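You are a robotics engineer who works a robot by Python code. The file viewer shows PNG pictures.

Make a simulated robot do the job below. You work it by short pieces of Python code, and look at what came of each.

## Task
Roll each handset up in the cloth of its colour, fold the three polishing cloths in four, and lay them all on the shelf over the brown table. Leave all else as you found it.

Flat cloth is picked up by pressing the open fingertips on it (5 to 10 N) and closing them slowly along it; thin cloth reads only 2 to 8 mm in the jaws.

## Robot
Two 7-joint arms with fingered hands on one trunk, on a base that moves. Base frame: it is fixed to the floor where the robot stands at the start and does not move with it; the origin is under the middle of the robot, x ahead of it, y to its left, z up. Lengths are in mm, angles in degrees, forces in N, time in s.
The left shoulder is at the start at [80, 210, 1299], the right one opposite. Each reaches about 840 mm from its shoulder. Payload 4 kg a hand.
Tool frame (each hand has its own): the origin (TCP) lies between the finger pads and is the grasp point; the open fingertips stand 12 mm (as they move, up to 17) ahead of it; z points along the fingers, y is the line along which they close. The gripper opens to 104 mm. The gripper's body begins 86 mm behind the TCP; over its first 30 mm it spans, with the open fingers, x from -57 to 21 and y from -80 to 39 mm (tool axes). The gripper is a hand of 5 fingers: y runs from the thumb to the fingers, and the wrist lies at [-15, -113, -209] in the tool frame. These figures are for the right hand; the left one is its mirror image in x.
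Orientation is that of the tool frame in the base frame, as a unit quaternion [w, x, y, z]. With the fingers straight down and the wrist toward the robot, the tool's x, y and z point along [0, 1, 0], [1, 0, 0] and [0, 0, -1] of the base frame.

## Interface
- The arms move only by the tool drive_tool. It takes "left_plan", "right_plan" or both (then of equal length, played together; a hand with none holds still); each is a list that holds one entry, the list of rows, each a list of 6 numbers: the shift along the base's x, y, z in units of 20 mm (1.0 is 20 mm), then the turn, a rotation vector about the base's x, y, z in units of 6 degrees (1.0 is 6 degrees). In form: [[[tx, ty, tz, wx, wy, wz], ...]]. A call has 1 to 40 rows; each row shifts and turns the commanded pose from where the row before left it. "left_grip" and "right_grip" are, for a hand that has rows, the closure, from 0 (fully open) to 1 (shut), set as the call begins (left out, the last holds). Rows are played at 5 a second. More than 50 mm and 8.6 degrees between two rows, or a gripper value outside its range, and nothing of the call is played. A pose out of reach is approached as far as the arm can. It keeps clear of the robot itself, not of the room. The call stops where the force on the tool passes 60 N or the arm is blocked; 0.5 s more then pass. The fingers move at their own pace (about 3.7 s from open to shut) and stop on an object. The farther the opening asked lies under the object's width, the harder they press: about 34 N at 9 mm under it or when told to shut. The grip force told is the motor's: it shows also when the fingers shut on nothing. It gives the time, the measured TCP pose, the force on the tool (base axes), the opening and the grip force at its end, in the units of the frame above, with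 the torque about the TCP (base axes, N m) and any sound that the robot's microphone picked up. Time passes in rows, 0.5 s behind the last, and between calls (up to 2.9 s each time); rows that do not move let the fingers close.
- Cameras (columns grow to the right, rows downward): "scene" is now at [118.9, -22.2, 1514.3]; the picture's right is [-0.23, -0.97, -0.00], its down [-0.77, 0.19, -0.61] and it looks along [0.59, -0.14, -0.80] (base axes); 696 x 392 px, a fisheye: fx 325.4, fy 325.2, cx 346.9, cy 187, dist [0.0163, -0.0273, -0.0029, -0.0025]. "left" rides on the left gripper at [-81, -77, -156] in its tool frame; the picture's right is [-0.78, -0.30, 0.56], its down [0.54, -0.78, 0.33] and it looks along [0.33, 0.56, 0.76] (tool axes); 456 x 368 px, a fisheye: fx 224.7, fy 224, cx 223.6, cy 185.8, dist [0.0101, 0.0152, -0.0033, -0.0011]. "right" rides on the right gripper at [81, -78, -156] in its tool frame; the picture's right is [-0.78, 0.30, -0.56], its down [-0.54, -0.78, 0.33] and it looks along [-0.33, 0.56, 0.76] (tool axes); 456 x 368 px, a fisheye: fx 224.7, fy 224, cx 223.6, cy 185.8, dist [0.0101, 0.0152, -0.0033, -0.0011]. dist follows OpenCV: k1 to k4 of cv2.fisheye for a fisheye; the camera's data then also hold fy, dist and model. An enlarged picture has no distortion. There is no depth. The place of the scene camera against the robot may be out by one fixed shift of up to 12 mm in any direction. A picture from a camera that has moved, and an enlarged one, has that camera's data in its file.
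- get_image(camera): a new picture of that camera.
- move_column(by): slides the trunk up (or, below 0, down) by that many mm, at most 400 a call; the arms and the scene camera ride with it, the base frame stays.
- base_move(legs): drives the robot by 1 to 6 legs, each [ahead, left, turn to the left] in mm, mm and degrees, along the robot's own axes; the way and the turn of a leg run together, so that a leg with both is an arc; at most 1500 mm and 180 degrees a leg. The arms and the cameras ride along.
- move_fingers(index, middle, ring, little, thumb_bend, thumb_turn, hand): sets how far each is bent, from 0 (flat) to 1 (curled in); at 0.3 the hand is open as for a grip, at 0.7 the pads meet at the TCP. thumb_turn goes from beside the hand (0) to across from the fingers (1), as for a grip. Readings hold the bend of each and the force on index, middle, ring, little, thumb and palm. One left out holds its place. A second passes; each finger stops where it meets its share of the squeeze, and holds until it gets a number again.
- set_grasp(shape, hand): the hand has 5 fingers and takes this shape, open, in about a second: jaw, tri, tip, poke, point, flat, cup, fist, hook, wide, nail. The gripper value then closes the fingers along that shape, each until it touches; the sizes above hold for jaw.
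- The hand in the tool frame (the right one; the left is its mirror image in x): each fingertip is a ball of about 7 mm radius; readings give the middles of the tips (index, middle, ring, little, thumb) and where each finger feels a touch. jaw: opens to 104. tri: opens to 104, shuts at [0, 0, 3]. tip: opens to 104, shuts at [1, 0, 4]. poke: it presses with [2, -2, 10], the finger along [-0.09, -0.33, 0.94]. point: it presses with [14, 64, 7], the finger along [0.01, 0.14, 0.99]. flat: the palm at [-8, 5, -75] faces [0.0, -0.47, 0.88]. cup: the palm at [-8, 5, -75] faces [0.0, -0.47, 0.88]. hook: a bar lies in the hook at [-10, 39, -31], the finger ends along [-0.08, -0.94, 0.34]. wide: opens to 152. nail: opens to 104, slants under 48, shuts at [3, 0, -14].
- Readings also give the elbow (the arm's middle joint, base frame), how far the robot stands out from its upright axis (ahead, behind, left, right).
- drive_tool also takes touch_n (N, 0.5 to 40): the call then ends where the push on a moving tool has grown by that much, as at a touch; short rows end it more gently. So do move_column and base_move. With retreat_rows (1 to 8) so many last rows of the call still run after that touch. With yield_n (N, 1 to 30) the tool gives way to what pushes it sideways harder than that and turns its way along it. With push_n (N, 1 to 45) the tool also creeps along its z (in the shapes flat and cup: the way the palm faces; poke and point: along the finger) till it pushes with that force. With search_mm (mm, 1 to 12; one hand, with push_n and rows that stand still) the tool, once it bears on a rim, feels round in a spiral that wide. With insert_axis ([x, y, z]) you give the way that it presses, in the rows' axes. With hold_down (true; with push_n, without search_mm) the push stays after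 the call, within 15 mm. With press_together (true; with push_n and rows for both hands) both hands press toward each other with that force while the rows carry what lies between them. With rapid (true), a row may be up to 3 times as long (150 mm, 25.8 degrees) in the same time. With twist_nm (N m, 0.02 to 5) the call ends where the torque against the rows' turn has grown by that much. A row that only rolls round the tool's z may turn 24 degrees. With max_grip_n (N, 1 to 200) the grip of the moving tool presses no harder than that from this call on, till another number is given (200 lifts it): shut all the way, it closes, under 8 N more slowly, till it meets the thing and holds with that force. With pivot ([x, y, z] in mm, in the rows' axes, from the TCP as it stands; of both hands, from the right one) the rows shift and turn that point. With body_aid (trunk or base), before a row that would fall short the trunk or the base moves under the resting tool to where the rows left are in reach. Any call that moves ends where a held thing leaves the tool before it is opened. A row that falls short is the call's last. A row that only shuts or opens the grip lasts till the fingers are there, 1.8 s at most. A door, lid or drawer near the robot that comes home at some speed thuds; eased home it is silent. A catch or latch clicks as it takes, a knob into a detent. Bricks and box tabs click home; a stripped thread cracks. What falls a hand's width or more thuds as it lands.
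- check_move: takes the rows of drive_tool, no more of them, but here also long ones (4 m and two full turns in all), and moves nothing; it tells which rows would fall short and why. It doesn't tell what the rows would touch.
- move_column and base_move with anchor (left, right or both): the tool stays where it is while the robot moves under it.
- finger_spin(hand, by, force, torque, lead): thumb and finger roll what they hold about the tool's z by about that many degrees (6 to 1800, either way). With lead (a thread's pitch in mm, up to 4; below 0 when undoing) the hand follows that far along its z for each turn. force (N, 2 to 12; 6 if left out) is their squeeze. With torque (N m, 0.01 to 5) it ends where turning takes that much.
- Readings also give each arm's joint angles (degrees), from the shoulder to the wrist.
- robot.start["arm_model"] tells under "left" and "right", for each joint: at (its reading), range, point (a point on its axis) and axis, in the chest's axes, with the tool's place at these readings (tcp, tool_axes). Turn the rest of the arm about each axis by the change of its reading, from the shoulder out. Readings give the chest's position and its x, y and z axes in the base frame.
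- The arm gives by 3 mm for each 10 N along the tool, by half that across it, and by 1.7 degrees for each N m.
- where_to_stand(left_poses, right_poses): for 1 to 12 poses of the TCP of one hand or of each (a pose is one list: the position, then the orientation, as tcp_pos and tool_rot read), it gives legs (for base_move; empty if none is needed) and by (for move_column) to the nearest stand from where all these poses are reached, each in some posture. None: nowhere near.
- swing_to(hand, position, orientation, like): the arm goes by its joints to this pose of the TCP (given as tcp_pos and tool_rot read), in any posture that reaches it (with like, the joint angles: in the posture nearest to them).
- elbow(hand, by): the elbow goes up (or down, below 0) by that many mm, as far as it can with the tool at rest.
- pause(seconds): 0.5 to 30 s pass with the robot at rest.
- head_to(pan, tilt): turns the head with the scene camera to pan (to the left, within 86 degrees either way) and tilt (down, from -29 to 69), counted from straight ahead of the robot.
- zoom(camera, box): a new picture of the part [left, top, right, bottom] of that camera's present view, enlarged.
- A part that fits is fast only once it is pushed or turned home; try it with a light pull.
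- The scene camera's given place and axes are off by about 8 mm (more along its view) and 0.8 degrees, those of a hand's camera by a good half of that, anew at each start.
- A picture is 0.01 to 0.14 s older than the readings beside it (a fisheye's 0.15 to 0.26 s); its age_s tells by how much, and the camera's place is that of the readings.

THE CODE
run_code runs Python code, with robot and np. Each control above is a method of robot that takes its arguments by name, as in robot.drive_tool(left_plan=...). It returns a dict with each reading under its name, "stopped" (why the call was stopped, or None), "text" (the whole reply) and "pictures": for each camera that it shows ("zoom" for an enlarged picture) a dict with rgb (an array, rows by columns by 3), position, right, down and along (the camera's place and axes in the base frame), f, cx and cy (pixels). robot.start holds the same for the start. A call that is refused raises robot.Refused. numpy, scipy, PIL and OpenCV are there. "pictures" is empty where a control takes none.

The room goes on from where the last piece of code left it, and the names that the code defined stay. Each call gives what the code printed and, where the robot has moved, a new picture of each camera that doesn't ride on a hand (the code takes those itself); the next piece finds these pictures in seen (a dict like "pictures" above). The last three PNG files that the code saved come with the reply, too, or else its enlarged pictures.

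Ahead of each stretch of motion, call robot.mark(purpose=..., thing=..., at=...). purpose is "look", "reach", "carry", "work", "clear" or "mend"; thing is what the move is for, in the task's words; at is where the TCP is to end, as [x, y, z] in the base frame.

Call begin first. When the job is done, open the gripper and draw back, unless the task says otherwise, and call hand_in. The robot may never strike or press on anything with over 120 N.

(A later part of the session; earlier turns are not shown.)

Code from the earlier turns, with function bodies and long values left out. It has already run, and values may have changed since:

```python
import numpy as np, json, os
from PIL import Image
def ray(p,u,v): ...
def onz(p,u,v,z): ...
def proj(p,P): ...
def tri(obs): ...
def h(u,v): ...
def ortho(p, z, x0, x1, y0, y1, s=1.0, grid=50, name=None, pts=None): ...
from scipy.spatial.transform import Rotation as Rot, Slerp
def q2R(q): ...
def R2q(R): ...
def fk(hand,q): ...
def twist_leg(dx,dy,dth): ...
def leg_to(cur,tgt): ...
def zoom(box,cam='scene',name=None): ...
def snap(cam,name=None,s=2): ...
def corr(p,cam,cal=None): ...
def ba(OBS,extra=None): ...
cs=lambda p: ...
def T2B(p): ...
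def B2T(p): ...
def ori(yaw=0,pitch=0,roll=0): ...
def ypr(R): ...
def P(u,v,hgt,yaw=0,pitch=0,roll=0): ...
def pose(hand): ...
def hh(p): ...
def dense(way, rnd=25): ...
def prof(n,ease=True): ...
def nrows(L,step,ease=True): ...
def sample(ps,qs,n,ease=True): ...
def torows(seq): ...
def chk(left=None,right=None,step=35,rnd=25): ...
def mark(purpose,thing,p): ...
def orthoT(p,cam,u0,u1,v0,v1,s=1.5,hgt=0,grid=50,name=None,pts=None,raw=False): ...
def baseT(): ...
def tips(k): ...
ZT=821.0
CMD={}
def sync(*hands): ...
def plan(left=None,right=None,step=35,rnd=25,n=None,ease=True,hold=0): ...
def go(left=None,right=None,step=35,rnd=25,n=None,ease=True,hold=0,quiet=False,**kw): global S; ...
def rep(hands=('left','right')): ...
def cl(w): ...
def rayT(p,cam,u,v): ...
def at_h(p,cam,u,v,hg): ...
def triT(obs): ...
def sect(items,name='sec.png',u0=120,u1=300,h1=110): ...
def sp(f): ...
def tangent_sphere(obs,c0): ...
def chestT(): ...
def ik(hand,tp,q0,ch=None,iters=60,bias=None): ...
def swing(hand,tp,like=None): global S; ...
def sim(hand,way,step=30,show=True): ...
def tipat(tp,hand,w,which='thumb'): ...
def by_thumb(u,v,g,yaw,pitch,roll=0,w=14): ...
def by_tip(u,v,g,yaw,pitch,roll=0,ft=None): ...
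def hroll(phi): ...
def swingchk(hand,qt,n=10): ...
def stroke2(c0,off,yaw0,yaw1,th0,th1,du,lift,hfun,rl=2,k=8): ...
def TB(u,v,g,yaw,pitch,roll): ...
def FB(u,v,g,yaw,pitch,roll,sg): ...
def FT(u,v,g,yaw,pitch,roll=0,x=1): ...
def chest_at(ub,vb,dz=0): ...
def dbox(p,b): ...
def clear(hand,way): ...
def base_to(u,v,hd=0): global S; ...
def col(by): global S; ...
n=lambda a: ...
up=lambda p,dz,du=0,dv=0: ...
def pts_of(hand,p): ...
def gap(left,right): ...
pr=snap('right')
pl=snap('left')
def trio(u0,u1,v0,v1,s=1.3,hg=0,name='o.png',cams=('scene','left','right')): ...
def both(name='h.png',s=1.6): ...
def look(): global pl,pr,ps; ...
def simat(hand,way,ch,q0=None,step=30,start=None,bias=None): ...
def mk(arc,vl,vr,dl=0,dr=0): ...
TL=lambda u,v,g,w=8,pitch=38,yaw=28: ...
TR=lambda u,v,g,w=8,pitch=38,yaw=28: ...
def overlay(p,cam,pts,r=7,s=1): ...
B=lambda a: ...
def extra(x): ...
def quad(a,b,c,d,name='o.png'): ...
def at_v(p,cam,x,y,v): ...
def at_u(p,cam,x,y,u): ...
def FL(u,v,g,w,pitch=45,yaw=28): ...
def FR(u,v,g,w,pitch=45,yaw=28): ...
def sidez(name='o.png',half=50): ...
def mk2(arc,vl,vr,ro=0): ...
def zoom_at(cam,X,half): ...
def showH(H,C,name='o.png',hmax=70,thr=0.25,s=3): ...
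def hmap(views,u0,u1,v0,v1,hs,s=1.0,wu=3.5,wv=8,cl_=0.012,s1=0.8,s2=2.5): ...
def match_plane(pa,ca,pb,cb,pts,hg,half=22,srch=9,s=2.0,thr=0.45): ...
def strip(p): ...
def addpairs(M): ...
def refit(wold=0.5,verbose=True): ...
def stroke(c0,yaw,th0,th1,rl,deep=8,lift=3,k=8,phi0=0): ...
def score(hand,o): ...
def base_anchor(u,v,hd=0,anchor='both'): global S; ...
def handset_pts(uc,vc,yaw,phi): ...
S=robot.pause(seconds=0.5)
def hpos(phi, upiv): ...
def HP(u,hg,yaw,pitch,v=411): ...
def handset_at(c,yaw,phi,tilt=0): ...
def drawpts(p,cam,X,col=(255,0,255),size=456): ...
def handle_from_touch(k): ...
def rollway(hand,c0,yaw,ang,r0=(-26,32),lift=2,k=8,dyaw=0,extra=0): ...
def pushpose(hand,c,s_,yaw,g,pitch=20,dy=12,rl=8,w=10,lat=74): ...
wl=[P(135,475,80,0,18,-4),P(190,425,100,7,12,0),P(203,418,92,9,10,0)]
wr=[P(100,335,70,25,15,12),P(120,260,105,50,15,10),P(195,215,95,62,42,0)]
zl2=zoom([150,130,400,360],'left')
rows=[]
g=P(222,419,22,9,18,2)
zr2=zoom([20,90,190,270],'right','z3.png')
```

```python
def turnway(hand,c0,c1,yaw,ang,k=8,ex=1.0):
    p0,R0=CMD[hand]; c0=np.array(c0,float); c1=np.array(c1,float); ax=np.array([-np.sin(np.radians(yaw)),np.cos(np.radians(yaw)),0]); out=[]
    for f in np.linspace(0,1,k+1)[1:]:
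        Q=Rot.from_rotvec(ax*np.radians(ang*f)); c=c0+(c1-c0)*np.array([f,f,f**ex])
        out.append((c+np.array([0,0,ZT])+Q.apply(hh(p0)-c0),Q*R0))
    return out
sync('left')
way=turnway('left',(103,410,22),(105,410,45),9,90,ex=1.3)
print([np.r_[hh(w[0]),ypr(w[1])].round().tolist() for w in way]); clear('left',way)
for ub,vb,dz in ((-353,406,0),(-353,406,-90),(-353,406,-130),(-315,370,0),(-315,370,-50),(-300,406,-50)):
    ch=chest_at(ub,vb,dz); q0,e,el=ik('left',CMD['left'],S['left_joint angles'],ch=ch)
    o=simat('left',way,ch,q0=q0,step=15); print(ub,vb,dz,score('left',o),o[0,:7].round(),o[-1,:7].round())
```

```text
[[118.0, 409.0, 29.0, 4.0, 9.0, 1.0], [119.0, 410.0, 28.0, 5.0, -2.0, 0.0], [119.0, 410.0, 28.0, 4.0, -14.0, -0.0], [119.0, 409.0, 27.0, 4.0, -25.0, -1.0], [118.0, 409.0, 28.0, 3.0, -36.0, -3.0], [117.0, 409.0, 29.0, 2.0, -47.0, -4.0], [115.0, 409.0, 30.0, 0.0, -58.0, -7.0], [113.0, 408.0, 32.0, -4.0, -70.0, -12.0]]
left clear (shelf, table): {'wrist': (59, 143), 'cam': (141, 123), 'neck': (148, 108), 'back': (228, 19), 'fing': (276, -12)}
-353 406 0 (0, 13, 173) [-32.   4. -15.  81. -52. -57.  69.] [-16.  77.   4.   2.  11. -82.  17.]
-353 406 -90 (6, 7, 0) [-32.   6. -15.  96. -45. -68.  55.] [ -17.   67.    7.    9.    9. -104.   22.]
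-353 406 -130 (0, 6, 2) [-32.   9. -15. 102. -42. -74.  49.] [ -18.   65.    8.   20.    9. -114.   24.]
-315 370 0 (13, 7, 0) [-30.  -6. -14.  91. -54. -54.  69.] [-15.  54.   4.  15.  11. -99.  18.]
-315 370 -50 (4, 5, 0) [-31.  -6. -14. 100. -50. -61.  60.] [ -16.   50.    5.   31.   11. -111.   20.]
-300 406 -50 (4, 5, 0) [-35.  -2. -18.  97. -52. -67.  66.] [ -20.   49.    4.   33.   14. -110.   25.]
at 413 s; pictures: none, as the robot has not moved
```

```python
mark('work','green handset',way[-1])
base_anchor(-315,372)
print(tips('left'),handle_from_touch('left'))
way=turnway('left',(103,410,22),(103,410,49),9,87,ex=1.2)
sim('left',way)
r=robot.check_move(**plan(left=way,step=14)); print(r['text'][:60])
if 'every row' in r['text']:
    go(left=way,step=14,rnd=5); print(tips('left'),handle_from_touch('left'))
    look(); both(s=2); zs=zoom([225,190,365,290],'scene','z2.png'); zr2=zoom([20,90,190,270],'right','z3.png')
```

```text
base None [-319.6  371.6   -0.1] None
[[123.7 403.   25.8]
 [120.9 416.1  26.4]
 [117.7 436.7  30.5]
 [147.1 454.3  56.3]
 [ 81.9 405.6  14.1]] [[119.7 405.3  27.  107.2  30.7]
 [117.5 412.5  26.1 104.5  24.9]
 [ 87.5 406.4  15.  100.3  17.2]]
end [ -15.   50.    3.   24.   11. -101.   19.    0.] min [ -30.   -6.  -14.   24.  -54. -102.   19.    0.] max [-15.  50.   3.  92.  11. -54.  68.   0.] elbow [-29.2 523.1 286.2]
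every row is in reach
left fingertips at the last pose, as n
L [112.4 407.8  38.6] ypr [ -1.8 -66.4  -9. ] F [1.8 0.8 2.2] w 11.8 gf 22.5 ff [1.3, 1.5, 0.1, 0.0, 10.2, 0.0] q [-16, 49, 3, 26, 11, -102, 19]
[[110.4 400.7  31.6]
 [108.1 412.6  33.1]
 [109.8 435.1  32.7]
 [132.7 450.6   5.4]
 [ 95.  407.2  71.7]] [[110.7 403.2  35.9 111.7  48.8]
 [109.5 411.   36.  115.   47.7]
 [ 96.2 406.4  66.2  98.9  53.5]]
at 422 s; pictures: scene, h.png, z2.png, z3.png
```

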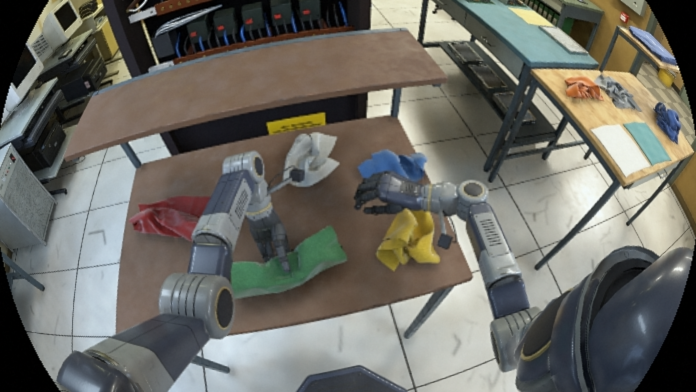

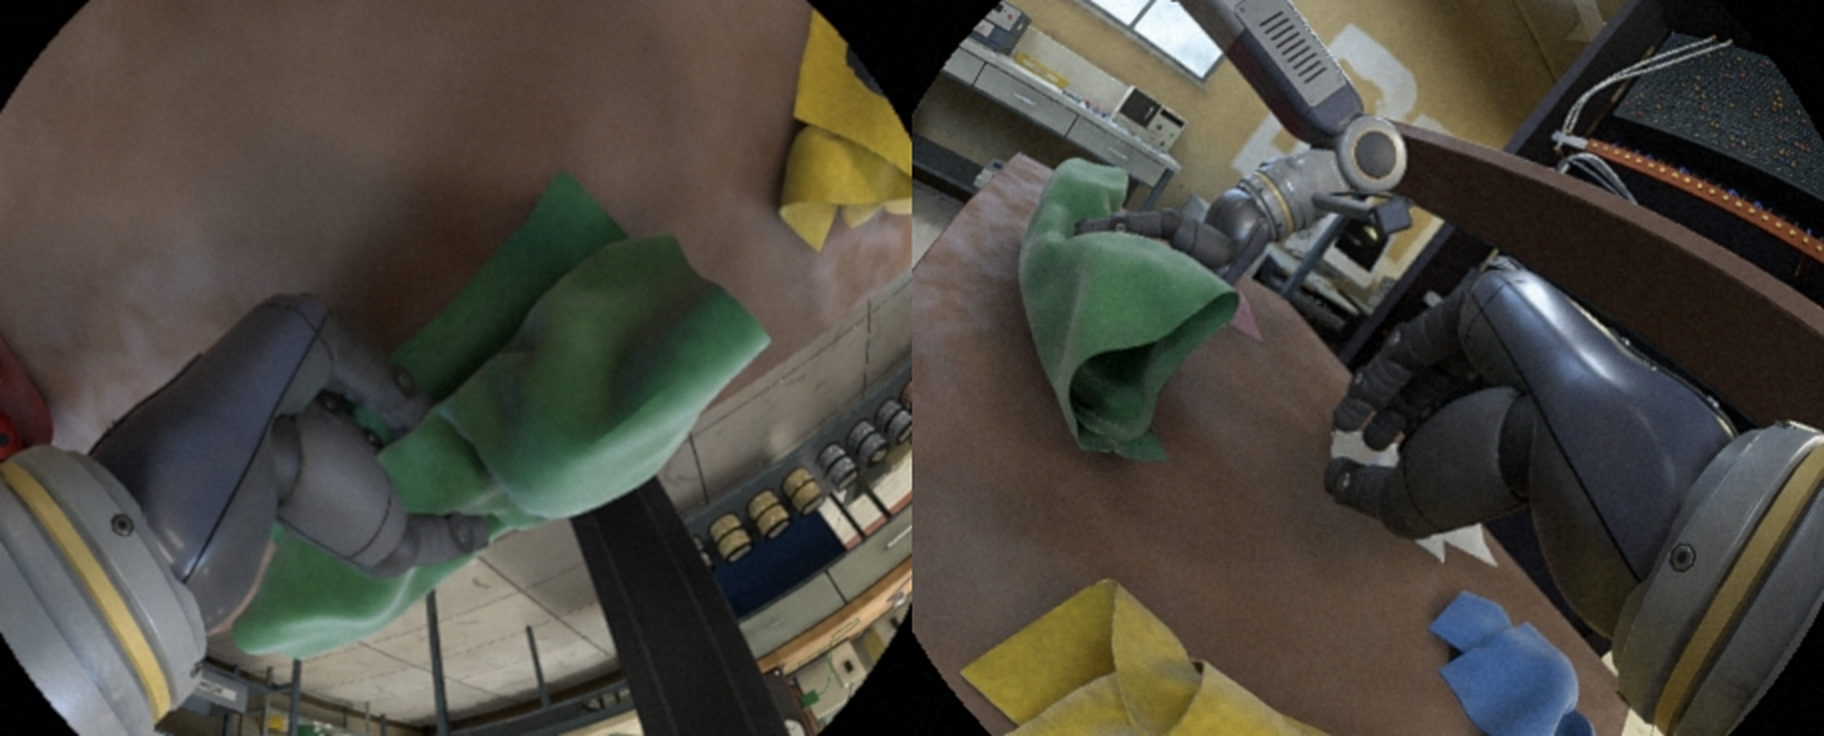

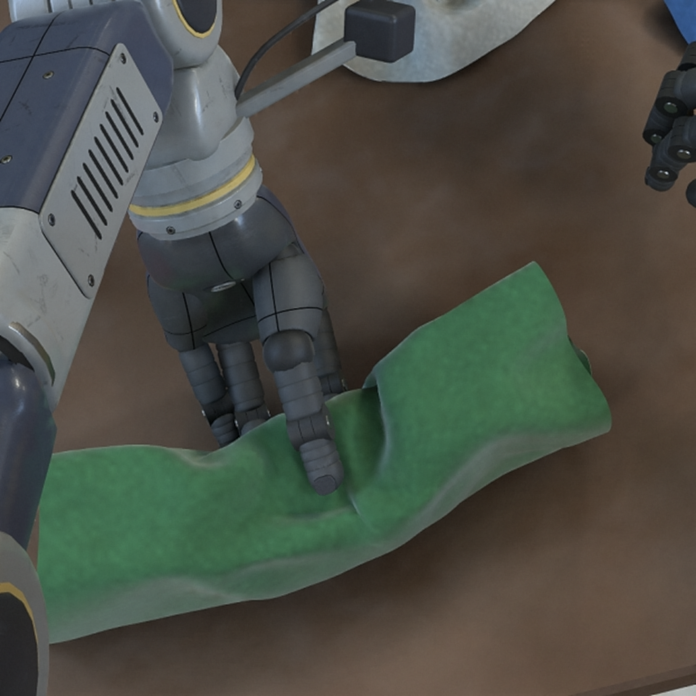

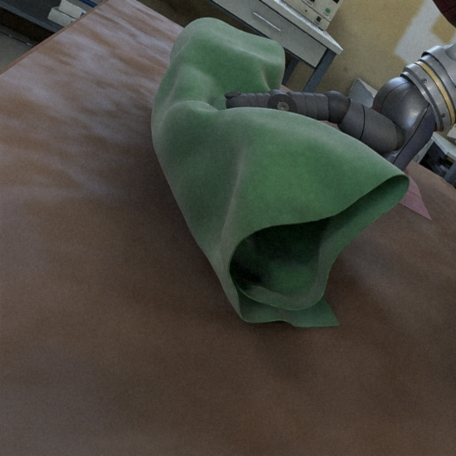

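```python
zl2=zoom([130,80,420,340],'left')
rows=[]
for p,c in ((zr2,'right'),(zl2,'left'),(zs,'scene')):
    rows.append(np.hstack([np.array(drawpts(p,c,handset_at(np.array([103,410,52.]),9,ph))) for ph in (160,195,230)]))
Image.fromarray(np.vstack(rows)).save('o.png')
za=zoom_at('right',[110,290,40],45); Image.fromarray(np.clip((za['rgb']/255.)**0.6*255,0,255).astype(np.uint8)).resize((800,800),Image.LANCZOS).save('s.png')
```

```text
at 422 s; pictures: o.png, s.png
```

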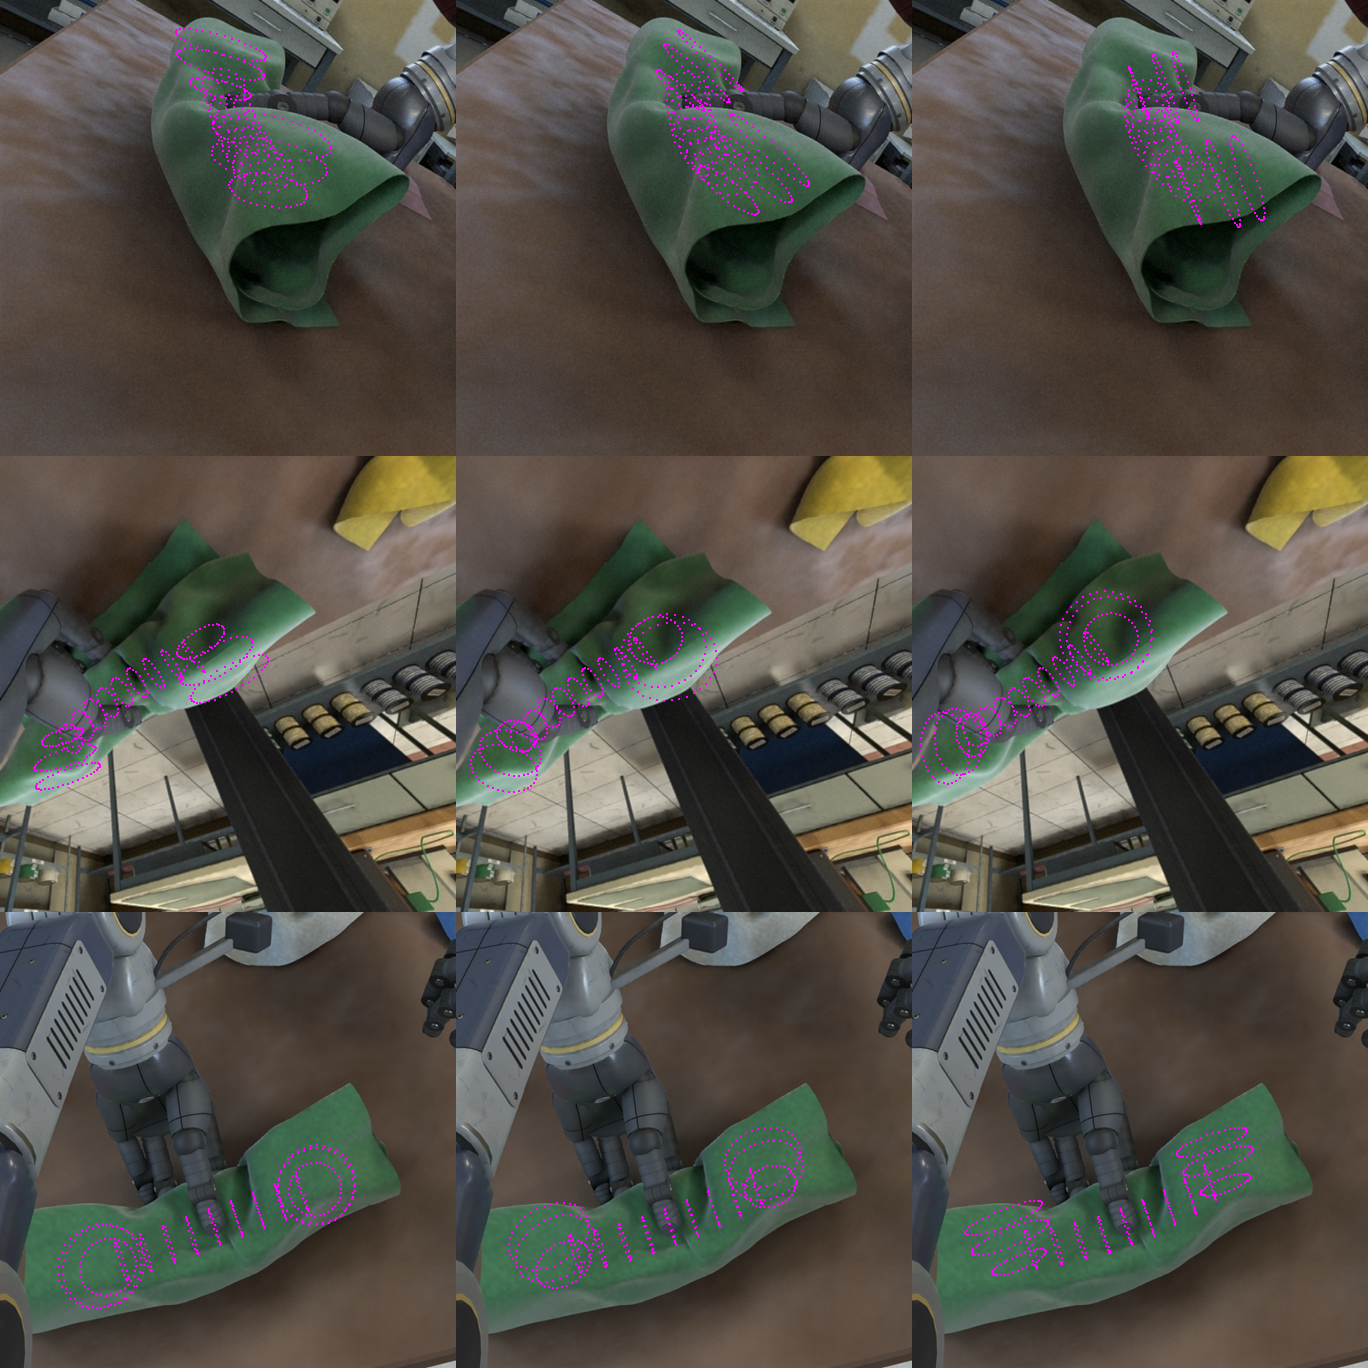

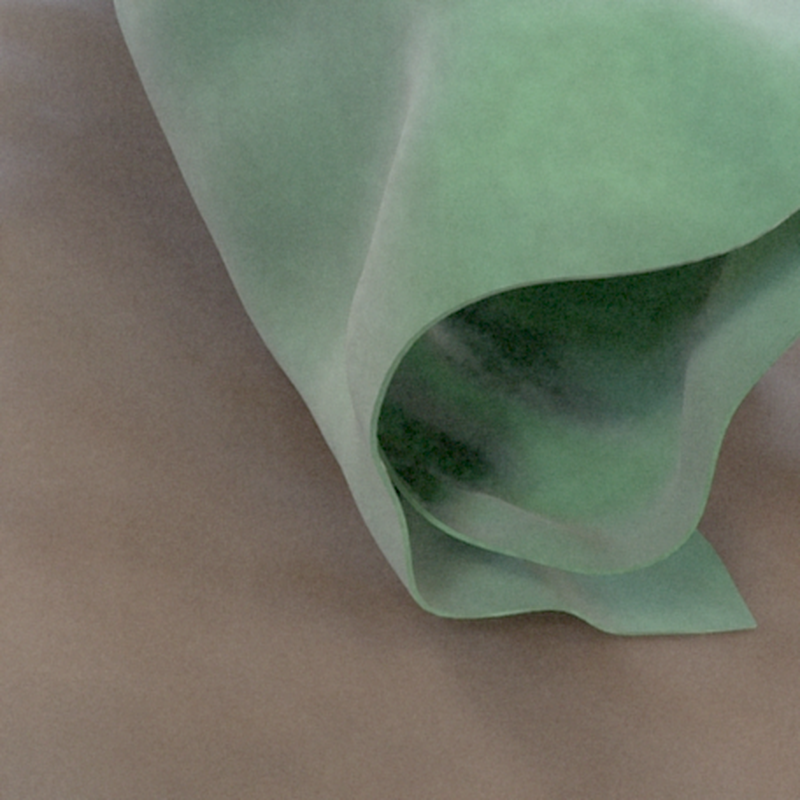

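```python
p0,R0=CMD['left']
go(left=[(p0+np.array([3,0,10.]),R0)],left_grip=cl(36),n=4,ease=False,hold=2); print(tips('left'),handle_from_touch('left'))
look(); both(s=2); zs=zoom([225,190,365,290],'scene','z2.png'); zr2=zoom([20,90,190,270],'right','z3.png')
```

```text
L [114.6 408.   46.8] ypr [ -2.5 -66.6  -9.7] F [-0.1  0.2 -1.5] w 35.3 gf 0.1 ff [0.1, 0.1, 0.0, 0.0, 0.0, 0.1] q [-16, 49, 3, 28, 11, -104, 19]
[[122.1 400.9  22.9]
 [119.9 417.9  21.4]
 [122.  434.8  21.4]
 [132.  451.4  22.7]
 [102.1 408.   70. ]] []
at 424 s; pictures: scene, h.png, z2.png, z3.png
```

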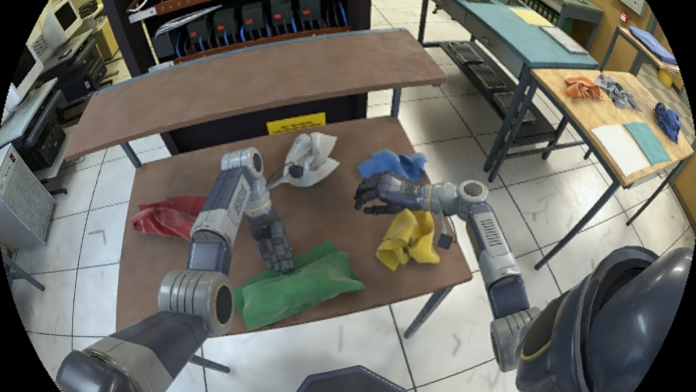

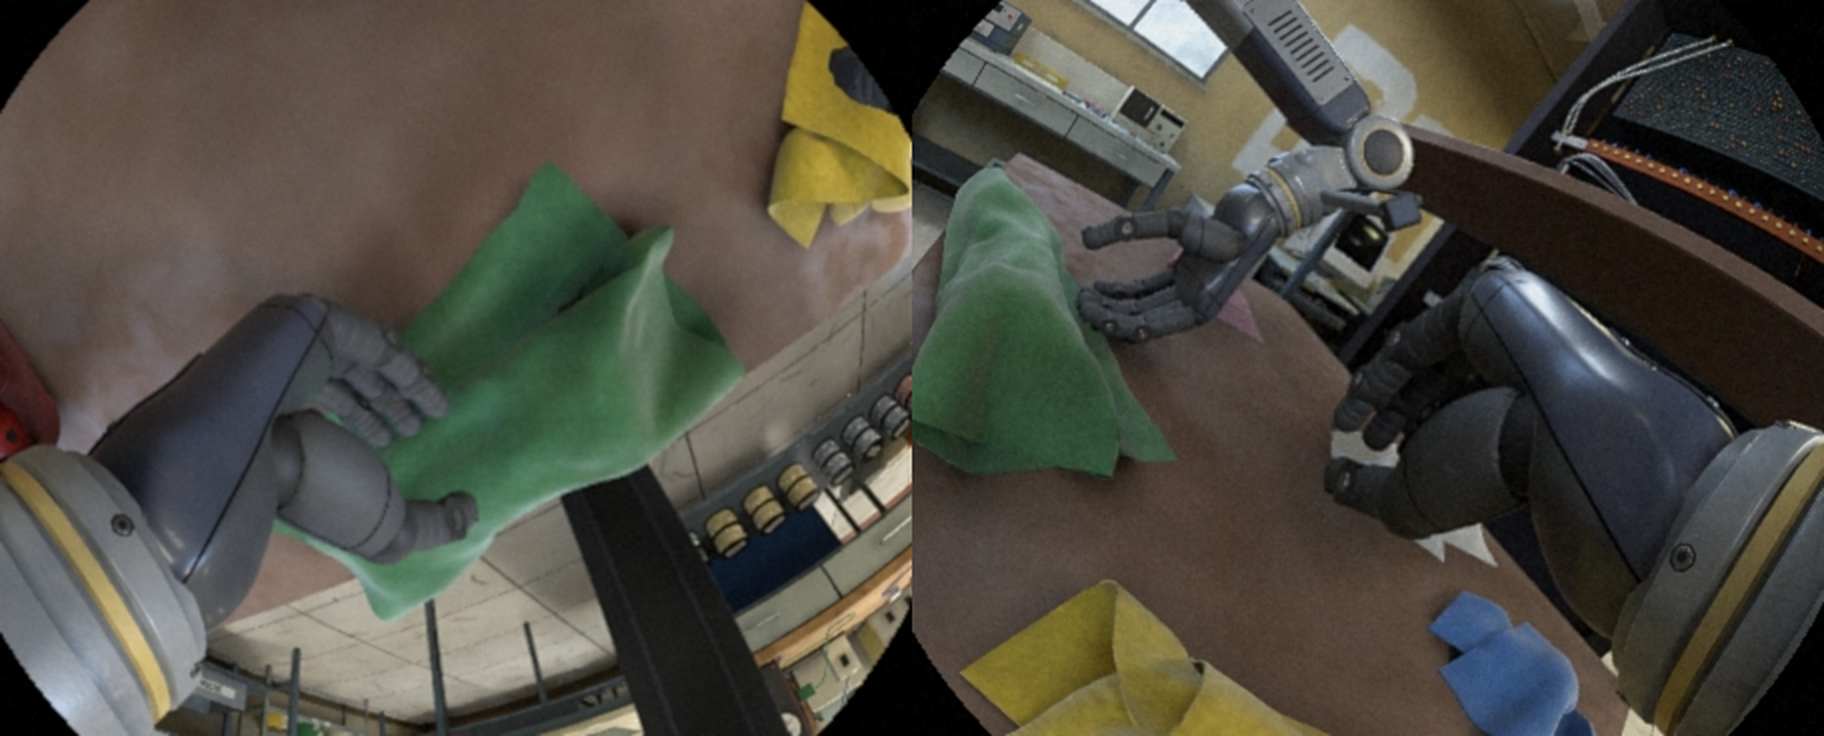

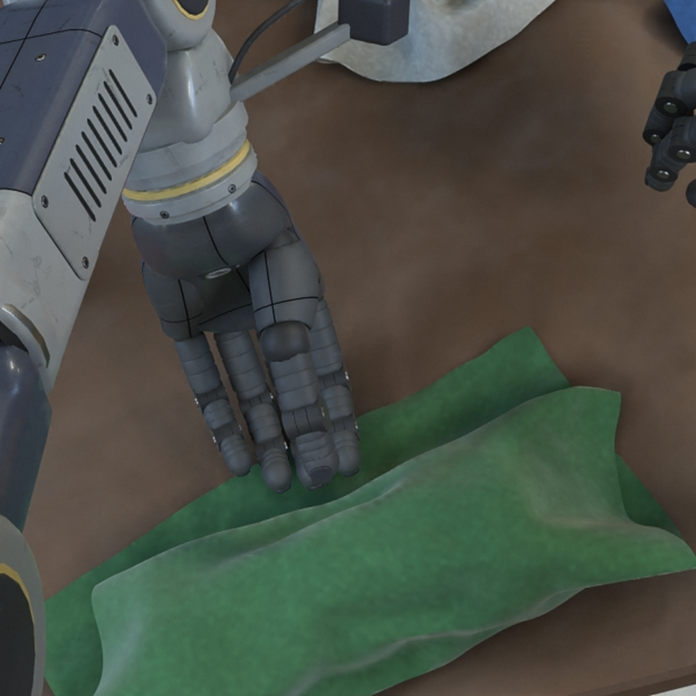

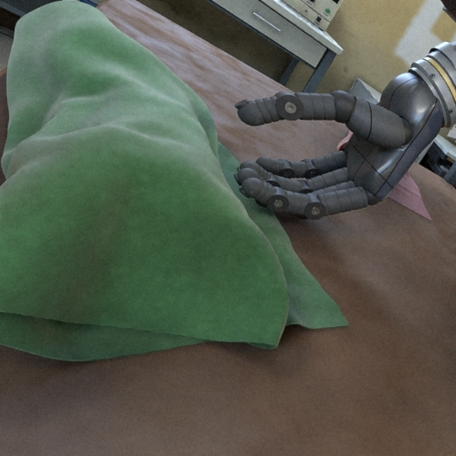

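```python
zs=zoom([220,220,380,340],'scene','z2.png'); zr2=zoom([0,60,170,270],'right','z3.png')
ps=zs; trio(-40,220,220,600,s=2,hg=1,cams=('scene','left'),name='s.png')
```

```text
at 424 s; pictures: z2.png, z3.png, s.png
```

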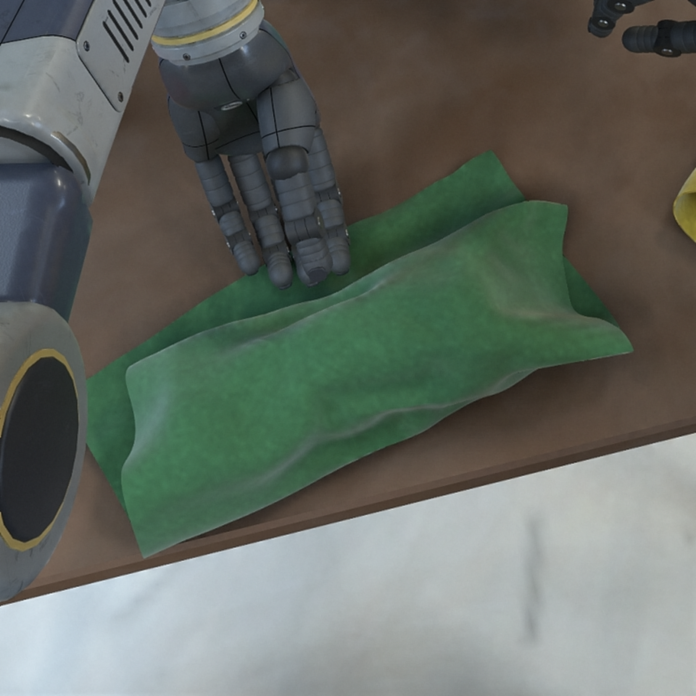

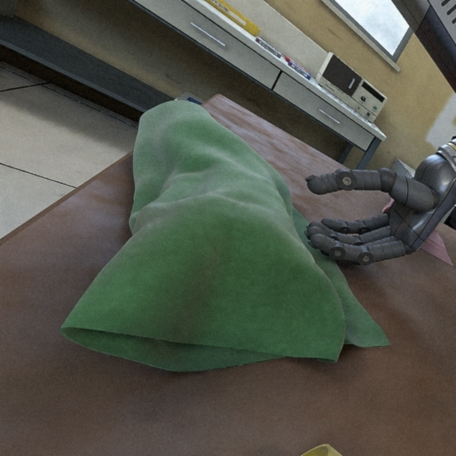

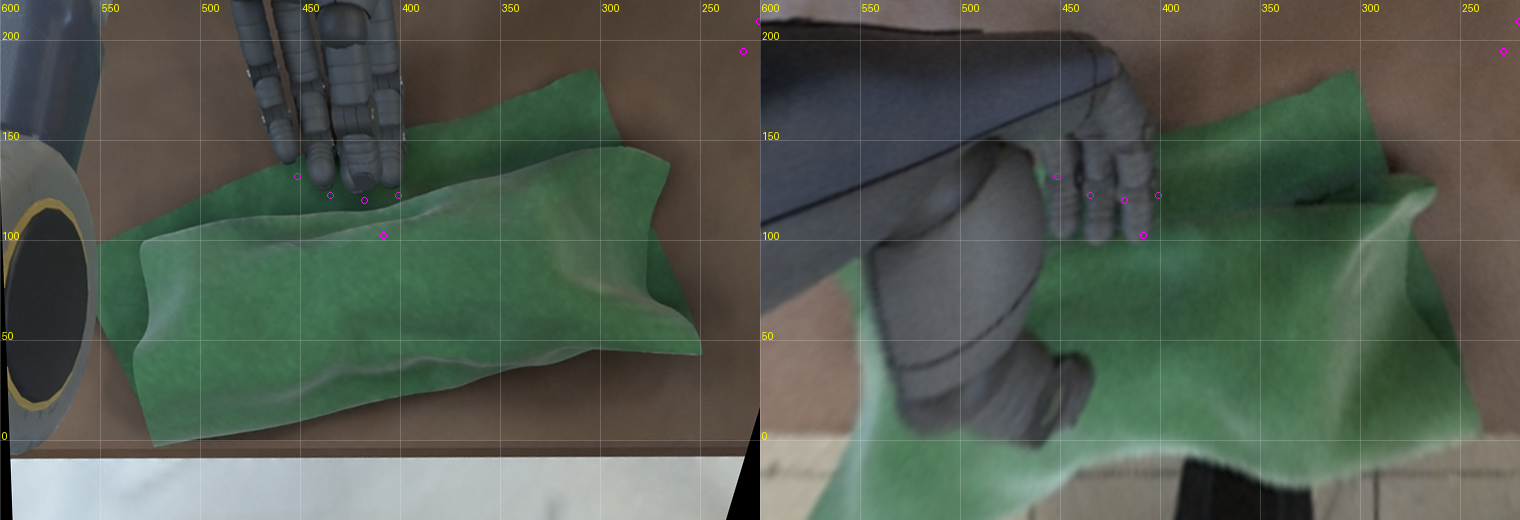

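```python
def ML(u,v,g,w,yaw,pitch=0,roll=-5): return by_tip(u,v,g,yaw,pitch,roll,[11,w/2+7.3,4])
def MR(u,v,g,w,yaw,pitch=0,roll=5): return by_tip(u,v,g,yaw,pitch,roll,[-11,w/2+7.3,4])
sync()
wl=[P(150,415,68,0,-50,-6),P(135,490,105,5,-18,-5),ML(92,541,62,14,8)]
wr=[P(185,270,90,42,20,3),MR(169,316,50,14,27)]
sim('left',wl); sim('right',wr); gap(wl,wr); clear('left',wl)
r=robot.check_move(**plan(wl,wr)); print(r['text'][:60])
if 'every row' in r['text']:
    mark('mend','green cloth',wr[-1])
    go(left=wl,right=wr,left_grip=cl(14),right_grip=cl(14),step=30)
    look(); both(s=2); ps=zoom([215,220,385,340],'scene','z2.png'); trio(-30,220,230,600,s=1.4,hg=1,name='s.png')
```

```text
end [ -9. -13.  -1. 113.  -8. -63.  21.   0.] min [ -16.  -13.   -1.   26.   -8. -103.   18.    0.] max [ -9.  50.   3. 113.  11. -63.  21.   0.] elbow [-326.   596.9  206.4]
end [ 41.  16. -67.  92.  19. -61.   1.   0.] min [ 41.  12. -67.  63.  19. -71. -98.   0.] max [ 63.  24. -53.  93. 102. -54.   1.   0.] elbow [-194.7   99.1  202.8]
hand gap min 68 at 29 end 68
left clear (shelf, table): {'wrist': (40, 176), 'cam': (106, 161), 'neck': (107, 129), 'back': (168, 38), 'fing': (215, 6)}
every row is in reach
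left fingertips at the last pose, as n
L [ 78.8 529.2  67.3] ypr [ 8.1 -0.1 -5.2] F [ 1.   0.3 -1. ] w 12.9 gf 0.0 ff [0.0, 0.0, 0.0, 0.0, 0.1, 0.1] q [-9, -14, 0, 113, -8, -63, 21]
R [151.8 319.2  55.3] ypr [27.   0.   5.1] F [ 2.2 -0.7  1.8] w 12.9 gf 0.0 ff [0.1, 0.0, 0.1, 0.0, 0.0, 0.1] q [40, 15, -65, 92, 19, -61, 0]
at 427 s; pictures: scene, h.png, z2.png, s.png
```

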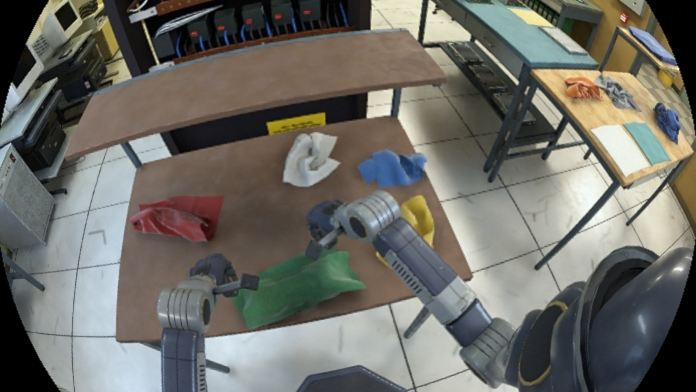

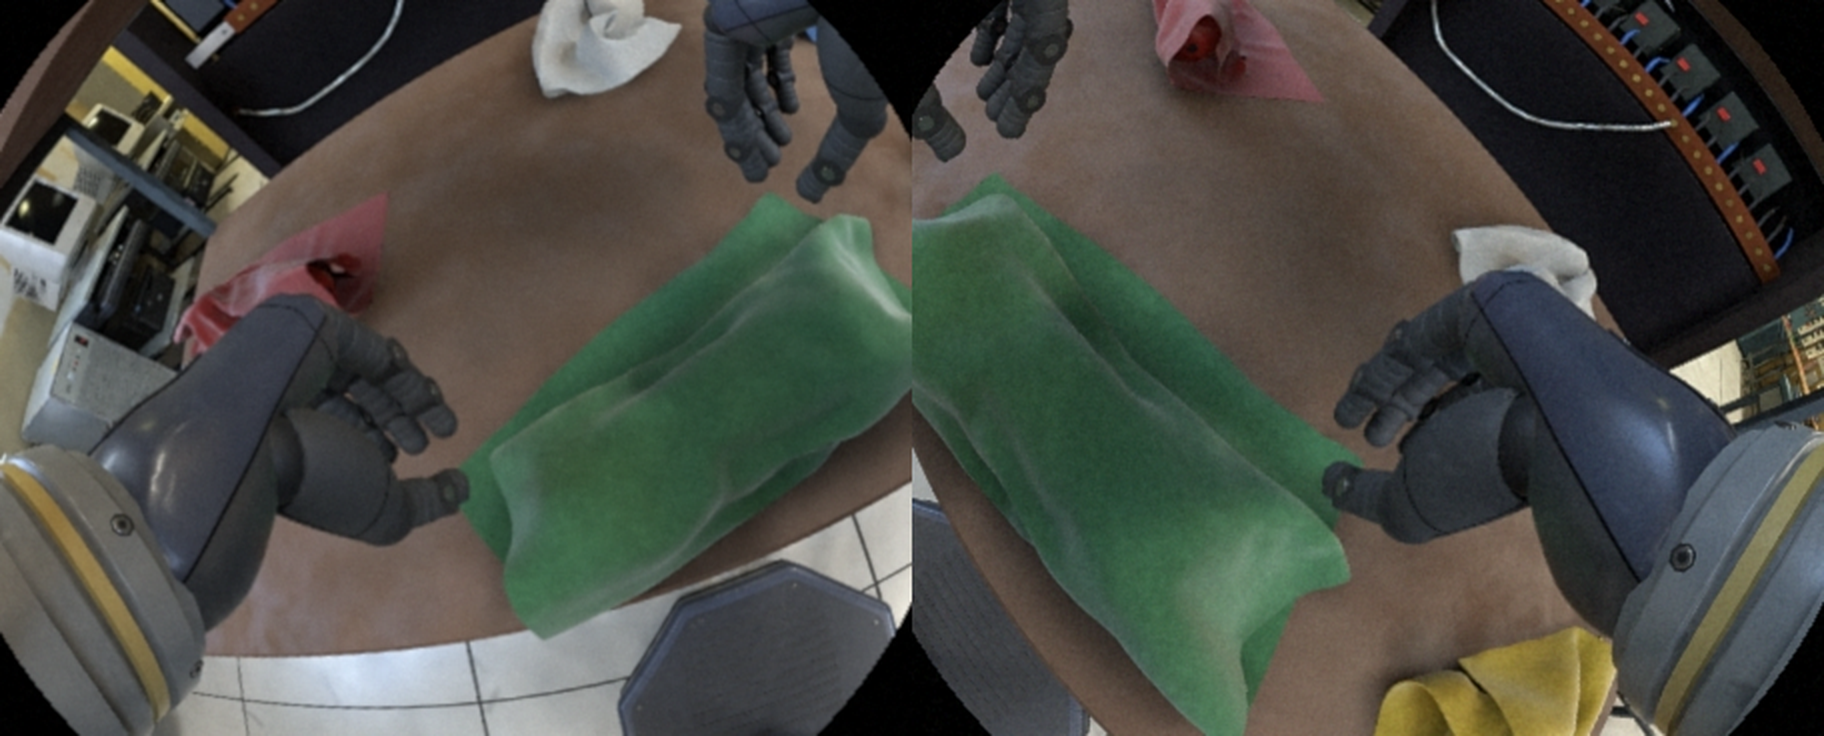

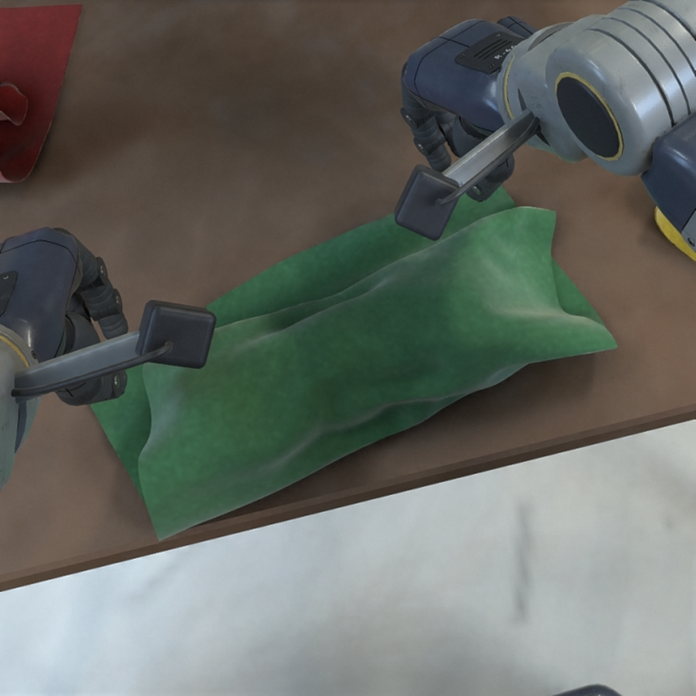

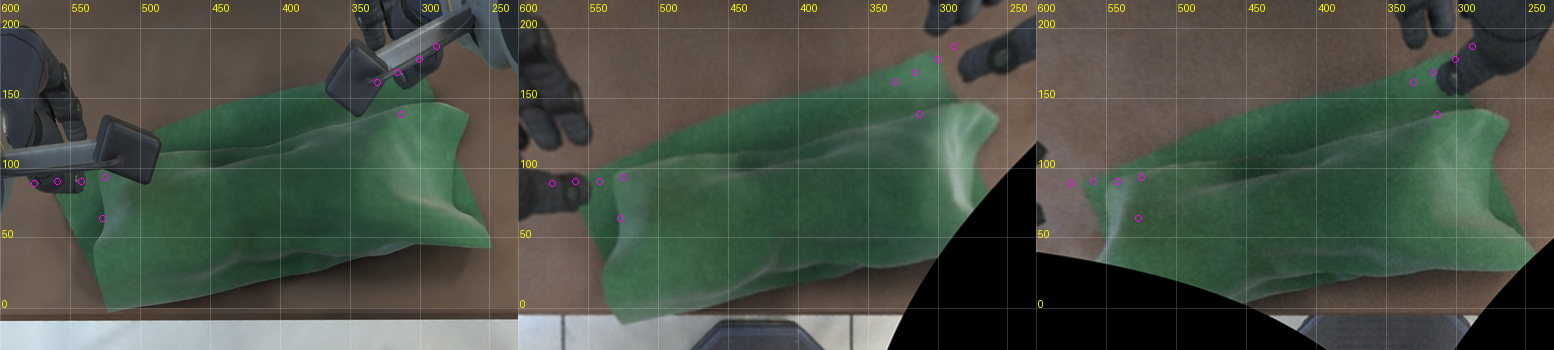

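```python
rep()
look(); ps=zoom([215,220,385,340],'scene')
print('flap far-left',triT([(pl,'left',*h(492,452)),(pr,'right',*h(95,196)),(ps,'scene',143,368)]))
print('tail left',at_h(pr,'right',*h(85,173),1))
print('tail right',at_h(pl,'left',*h(767,193),1))
print('flap far-right',triT([(pl,'left',*h(868,220)),(pr,'right',*h(438,578)),(ps,'scene',556,211)]))
print('fold left',triT([(pl,'left',*h(543,638)),(ps,'scene',160,540)]))
za=zoom_at('left',[60,535,10],60); zb=zoom_at('right',[140,300,10],60)
Image.fromarray(np.hstack([za['rgb'],zb['rgb']])).resize((1500,750),Image.LANCZOS).save('h.png')
```

```text
L [ 78.8 529.2  67.3] ypr [ 8.1 -0.1 -5.2] F [ 1.   0.3 -1. ] w 12.9 gf 0.0 ff [0.0, 0.0, 0.0, 0.0, 0.1, 0.1] q [-9, -14, 0, 113, -8, -63, 21]
R [151.8 319.2  55.3] ypr [27.   0.   5.1] F [ 2.2 -0.7  1.8] w 12.9 gf 0.0 ff [0.1, 0.0, 0.1, 0.0, 0.0, 0.1] q [40, 15, -65, 92, 19, -61, 0]
flap far-left (array([ 87.4, 522.5,  23.8]), array([1.1, 0.2, 0.9]))
tail left [ 91.  566.3   1. ]
tail right [183.7 304.9   1. ]
flap far-right (array([130. , 266.3,  13. ]), array([1.6, 1.1, 2.6]))
fold left (array([ -8.7, 516.9,  24.7]), array([0.7, 0.7]))
at 427 s; pictures: h.png
```

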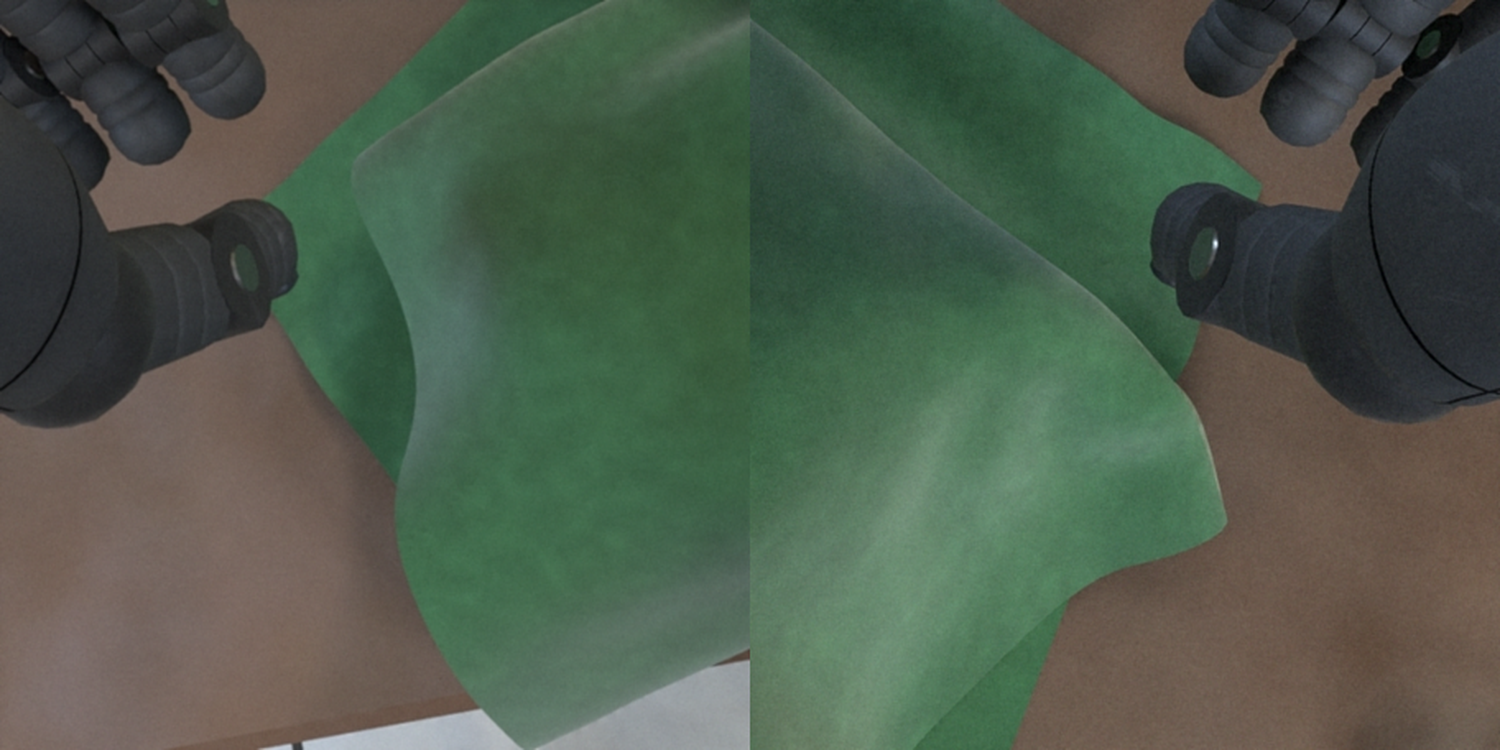

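```python
import inspect
look()
both()
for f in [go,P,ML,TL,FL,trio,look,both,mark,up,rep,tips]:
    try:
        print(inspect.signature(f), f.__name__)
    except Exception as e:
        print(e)
from PIL import Image
Image.fromarray(ps['rgb']).resize((1392,784),Image.LANCZOS).save('s.png')
```

```text
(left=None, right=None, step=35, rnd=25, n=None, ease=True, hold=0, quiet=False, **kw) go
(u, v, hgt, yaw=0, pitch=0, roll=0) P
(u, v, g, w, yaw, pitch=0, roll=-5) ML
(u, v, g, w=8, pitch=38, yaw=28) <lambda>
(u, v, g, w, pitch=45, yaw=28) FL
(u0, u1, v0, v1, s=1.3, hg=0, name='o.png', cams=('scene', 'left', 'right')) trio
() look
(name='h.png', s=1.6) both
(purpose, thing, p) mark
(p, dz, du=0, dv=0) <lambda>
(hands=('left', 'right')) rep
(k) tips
at 427 s; pictures: h.png, s.png
```

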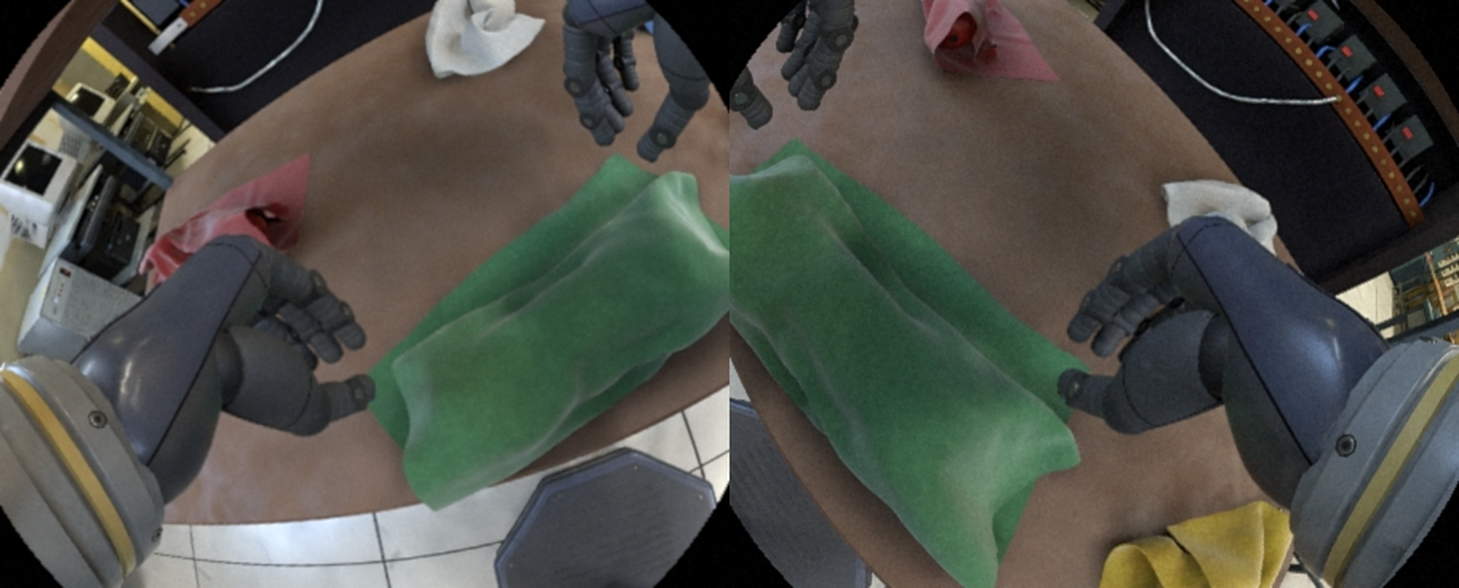

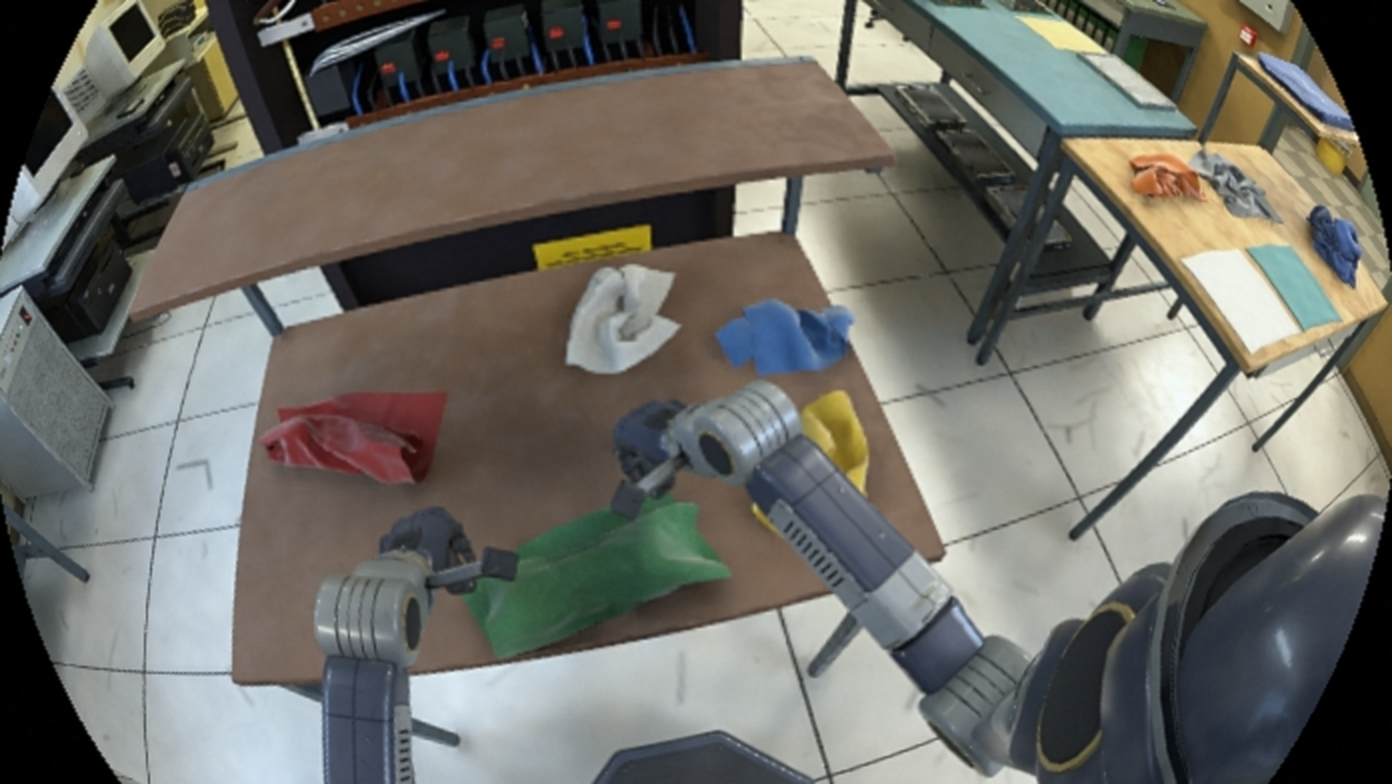

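```python
trio(-60,260,200,620,s=1.3)
print(ML(82,548,6,14,-3)); print(MR(169,316,6,14,27))
rep()
```

```text
(array([ 67.2, 538.2, 831.9]), Rotation.from_matrix(array([[ 0.1,  1. , -0. ],
                            [ 1. , -0.1, -0.1],
                            [-0.1,  0. , -1. ]])))
(array([151.4, 319. , 831.9]), Rotation.from_matrix(array([[-0.5,  0.9, -0. ],
                            [ 0.9,  0.5,  0.1],
                            [ 0.1,  0. , -1. ]])))
L [ 78.8 529.2  67.3] ypr [ 8.1 -0.1 -5.2] F [ 1.   0.3 -1. ] w 12.9 gf 0.0 ff [0.0, 0.0, 0.0, 0.0, 0.1, 0.1] q [-9, -14, 0, 113, -8, -63, 21]
R [151.8 319.2  55.3] ypr [27.   0.   5.1] F [ 2.2 -0.7  1.8] w 12.9 gf 0.0 ff [0.1, 0.0, 0.1, 0.0, 0.0, 0.1] q [40, 15, -65, 92, 19, -61, 0]
at 427 s; pictures: o.png
```

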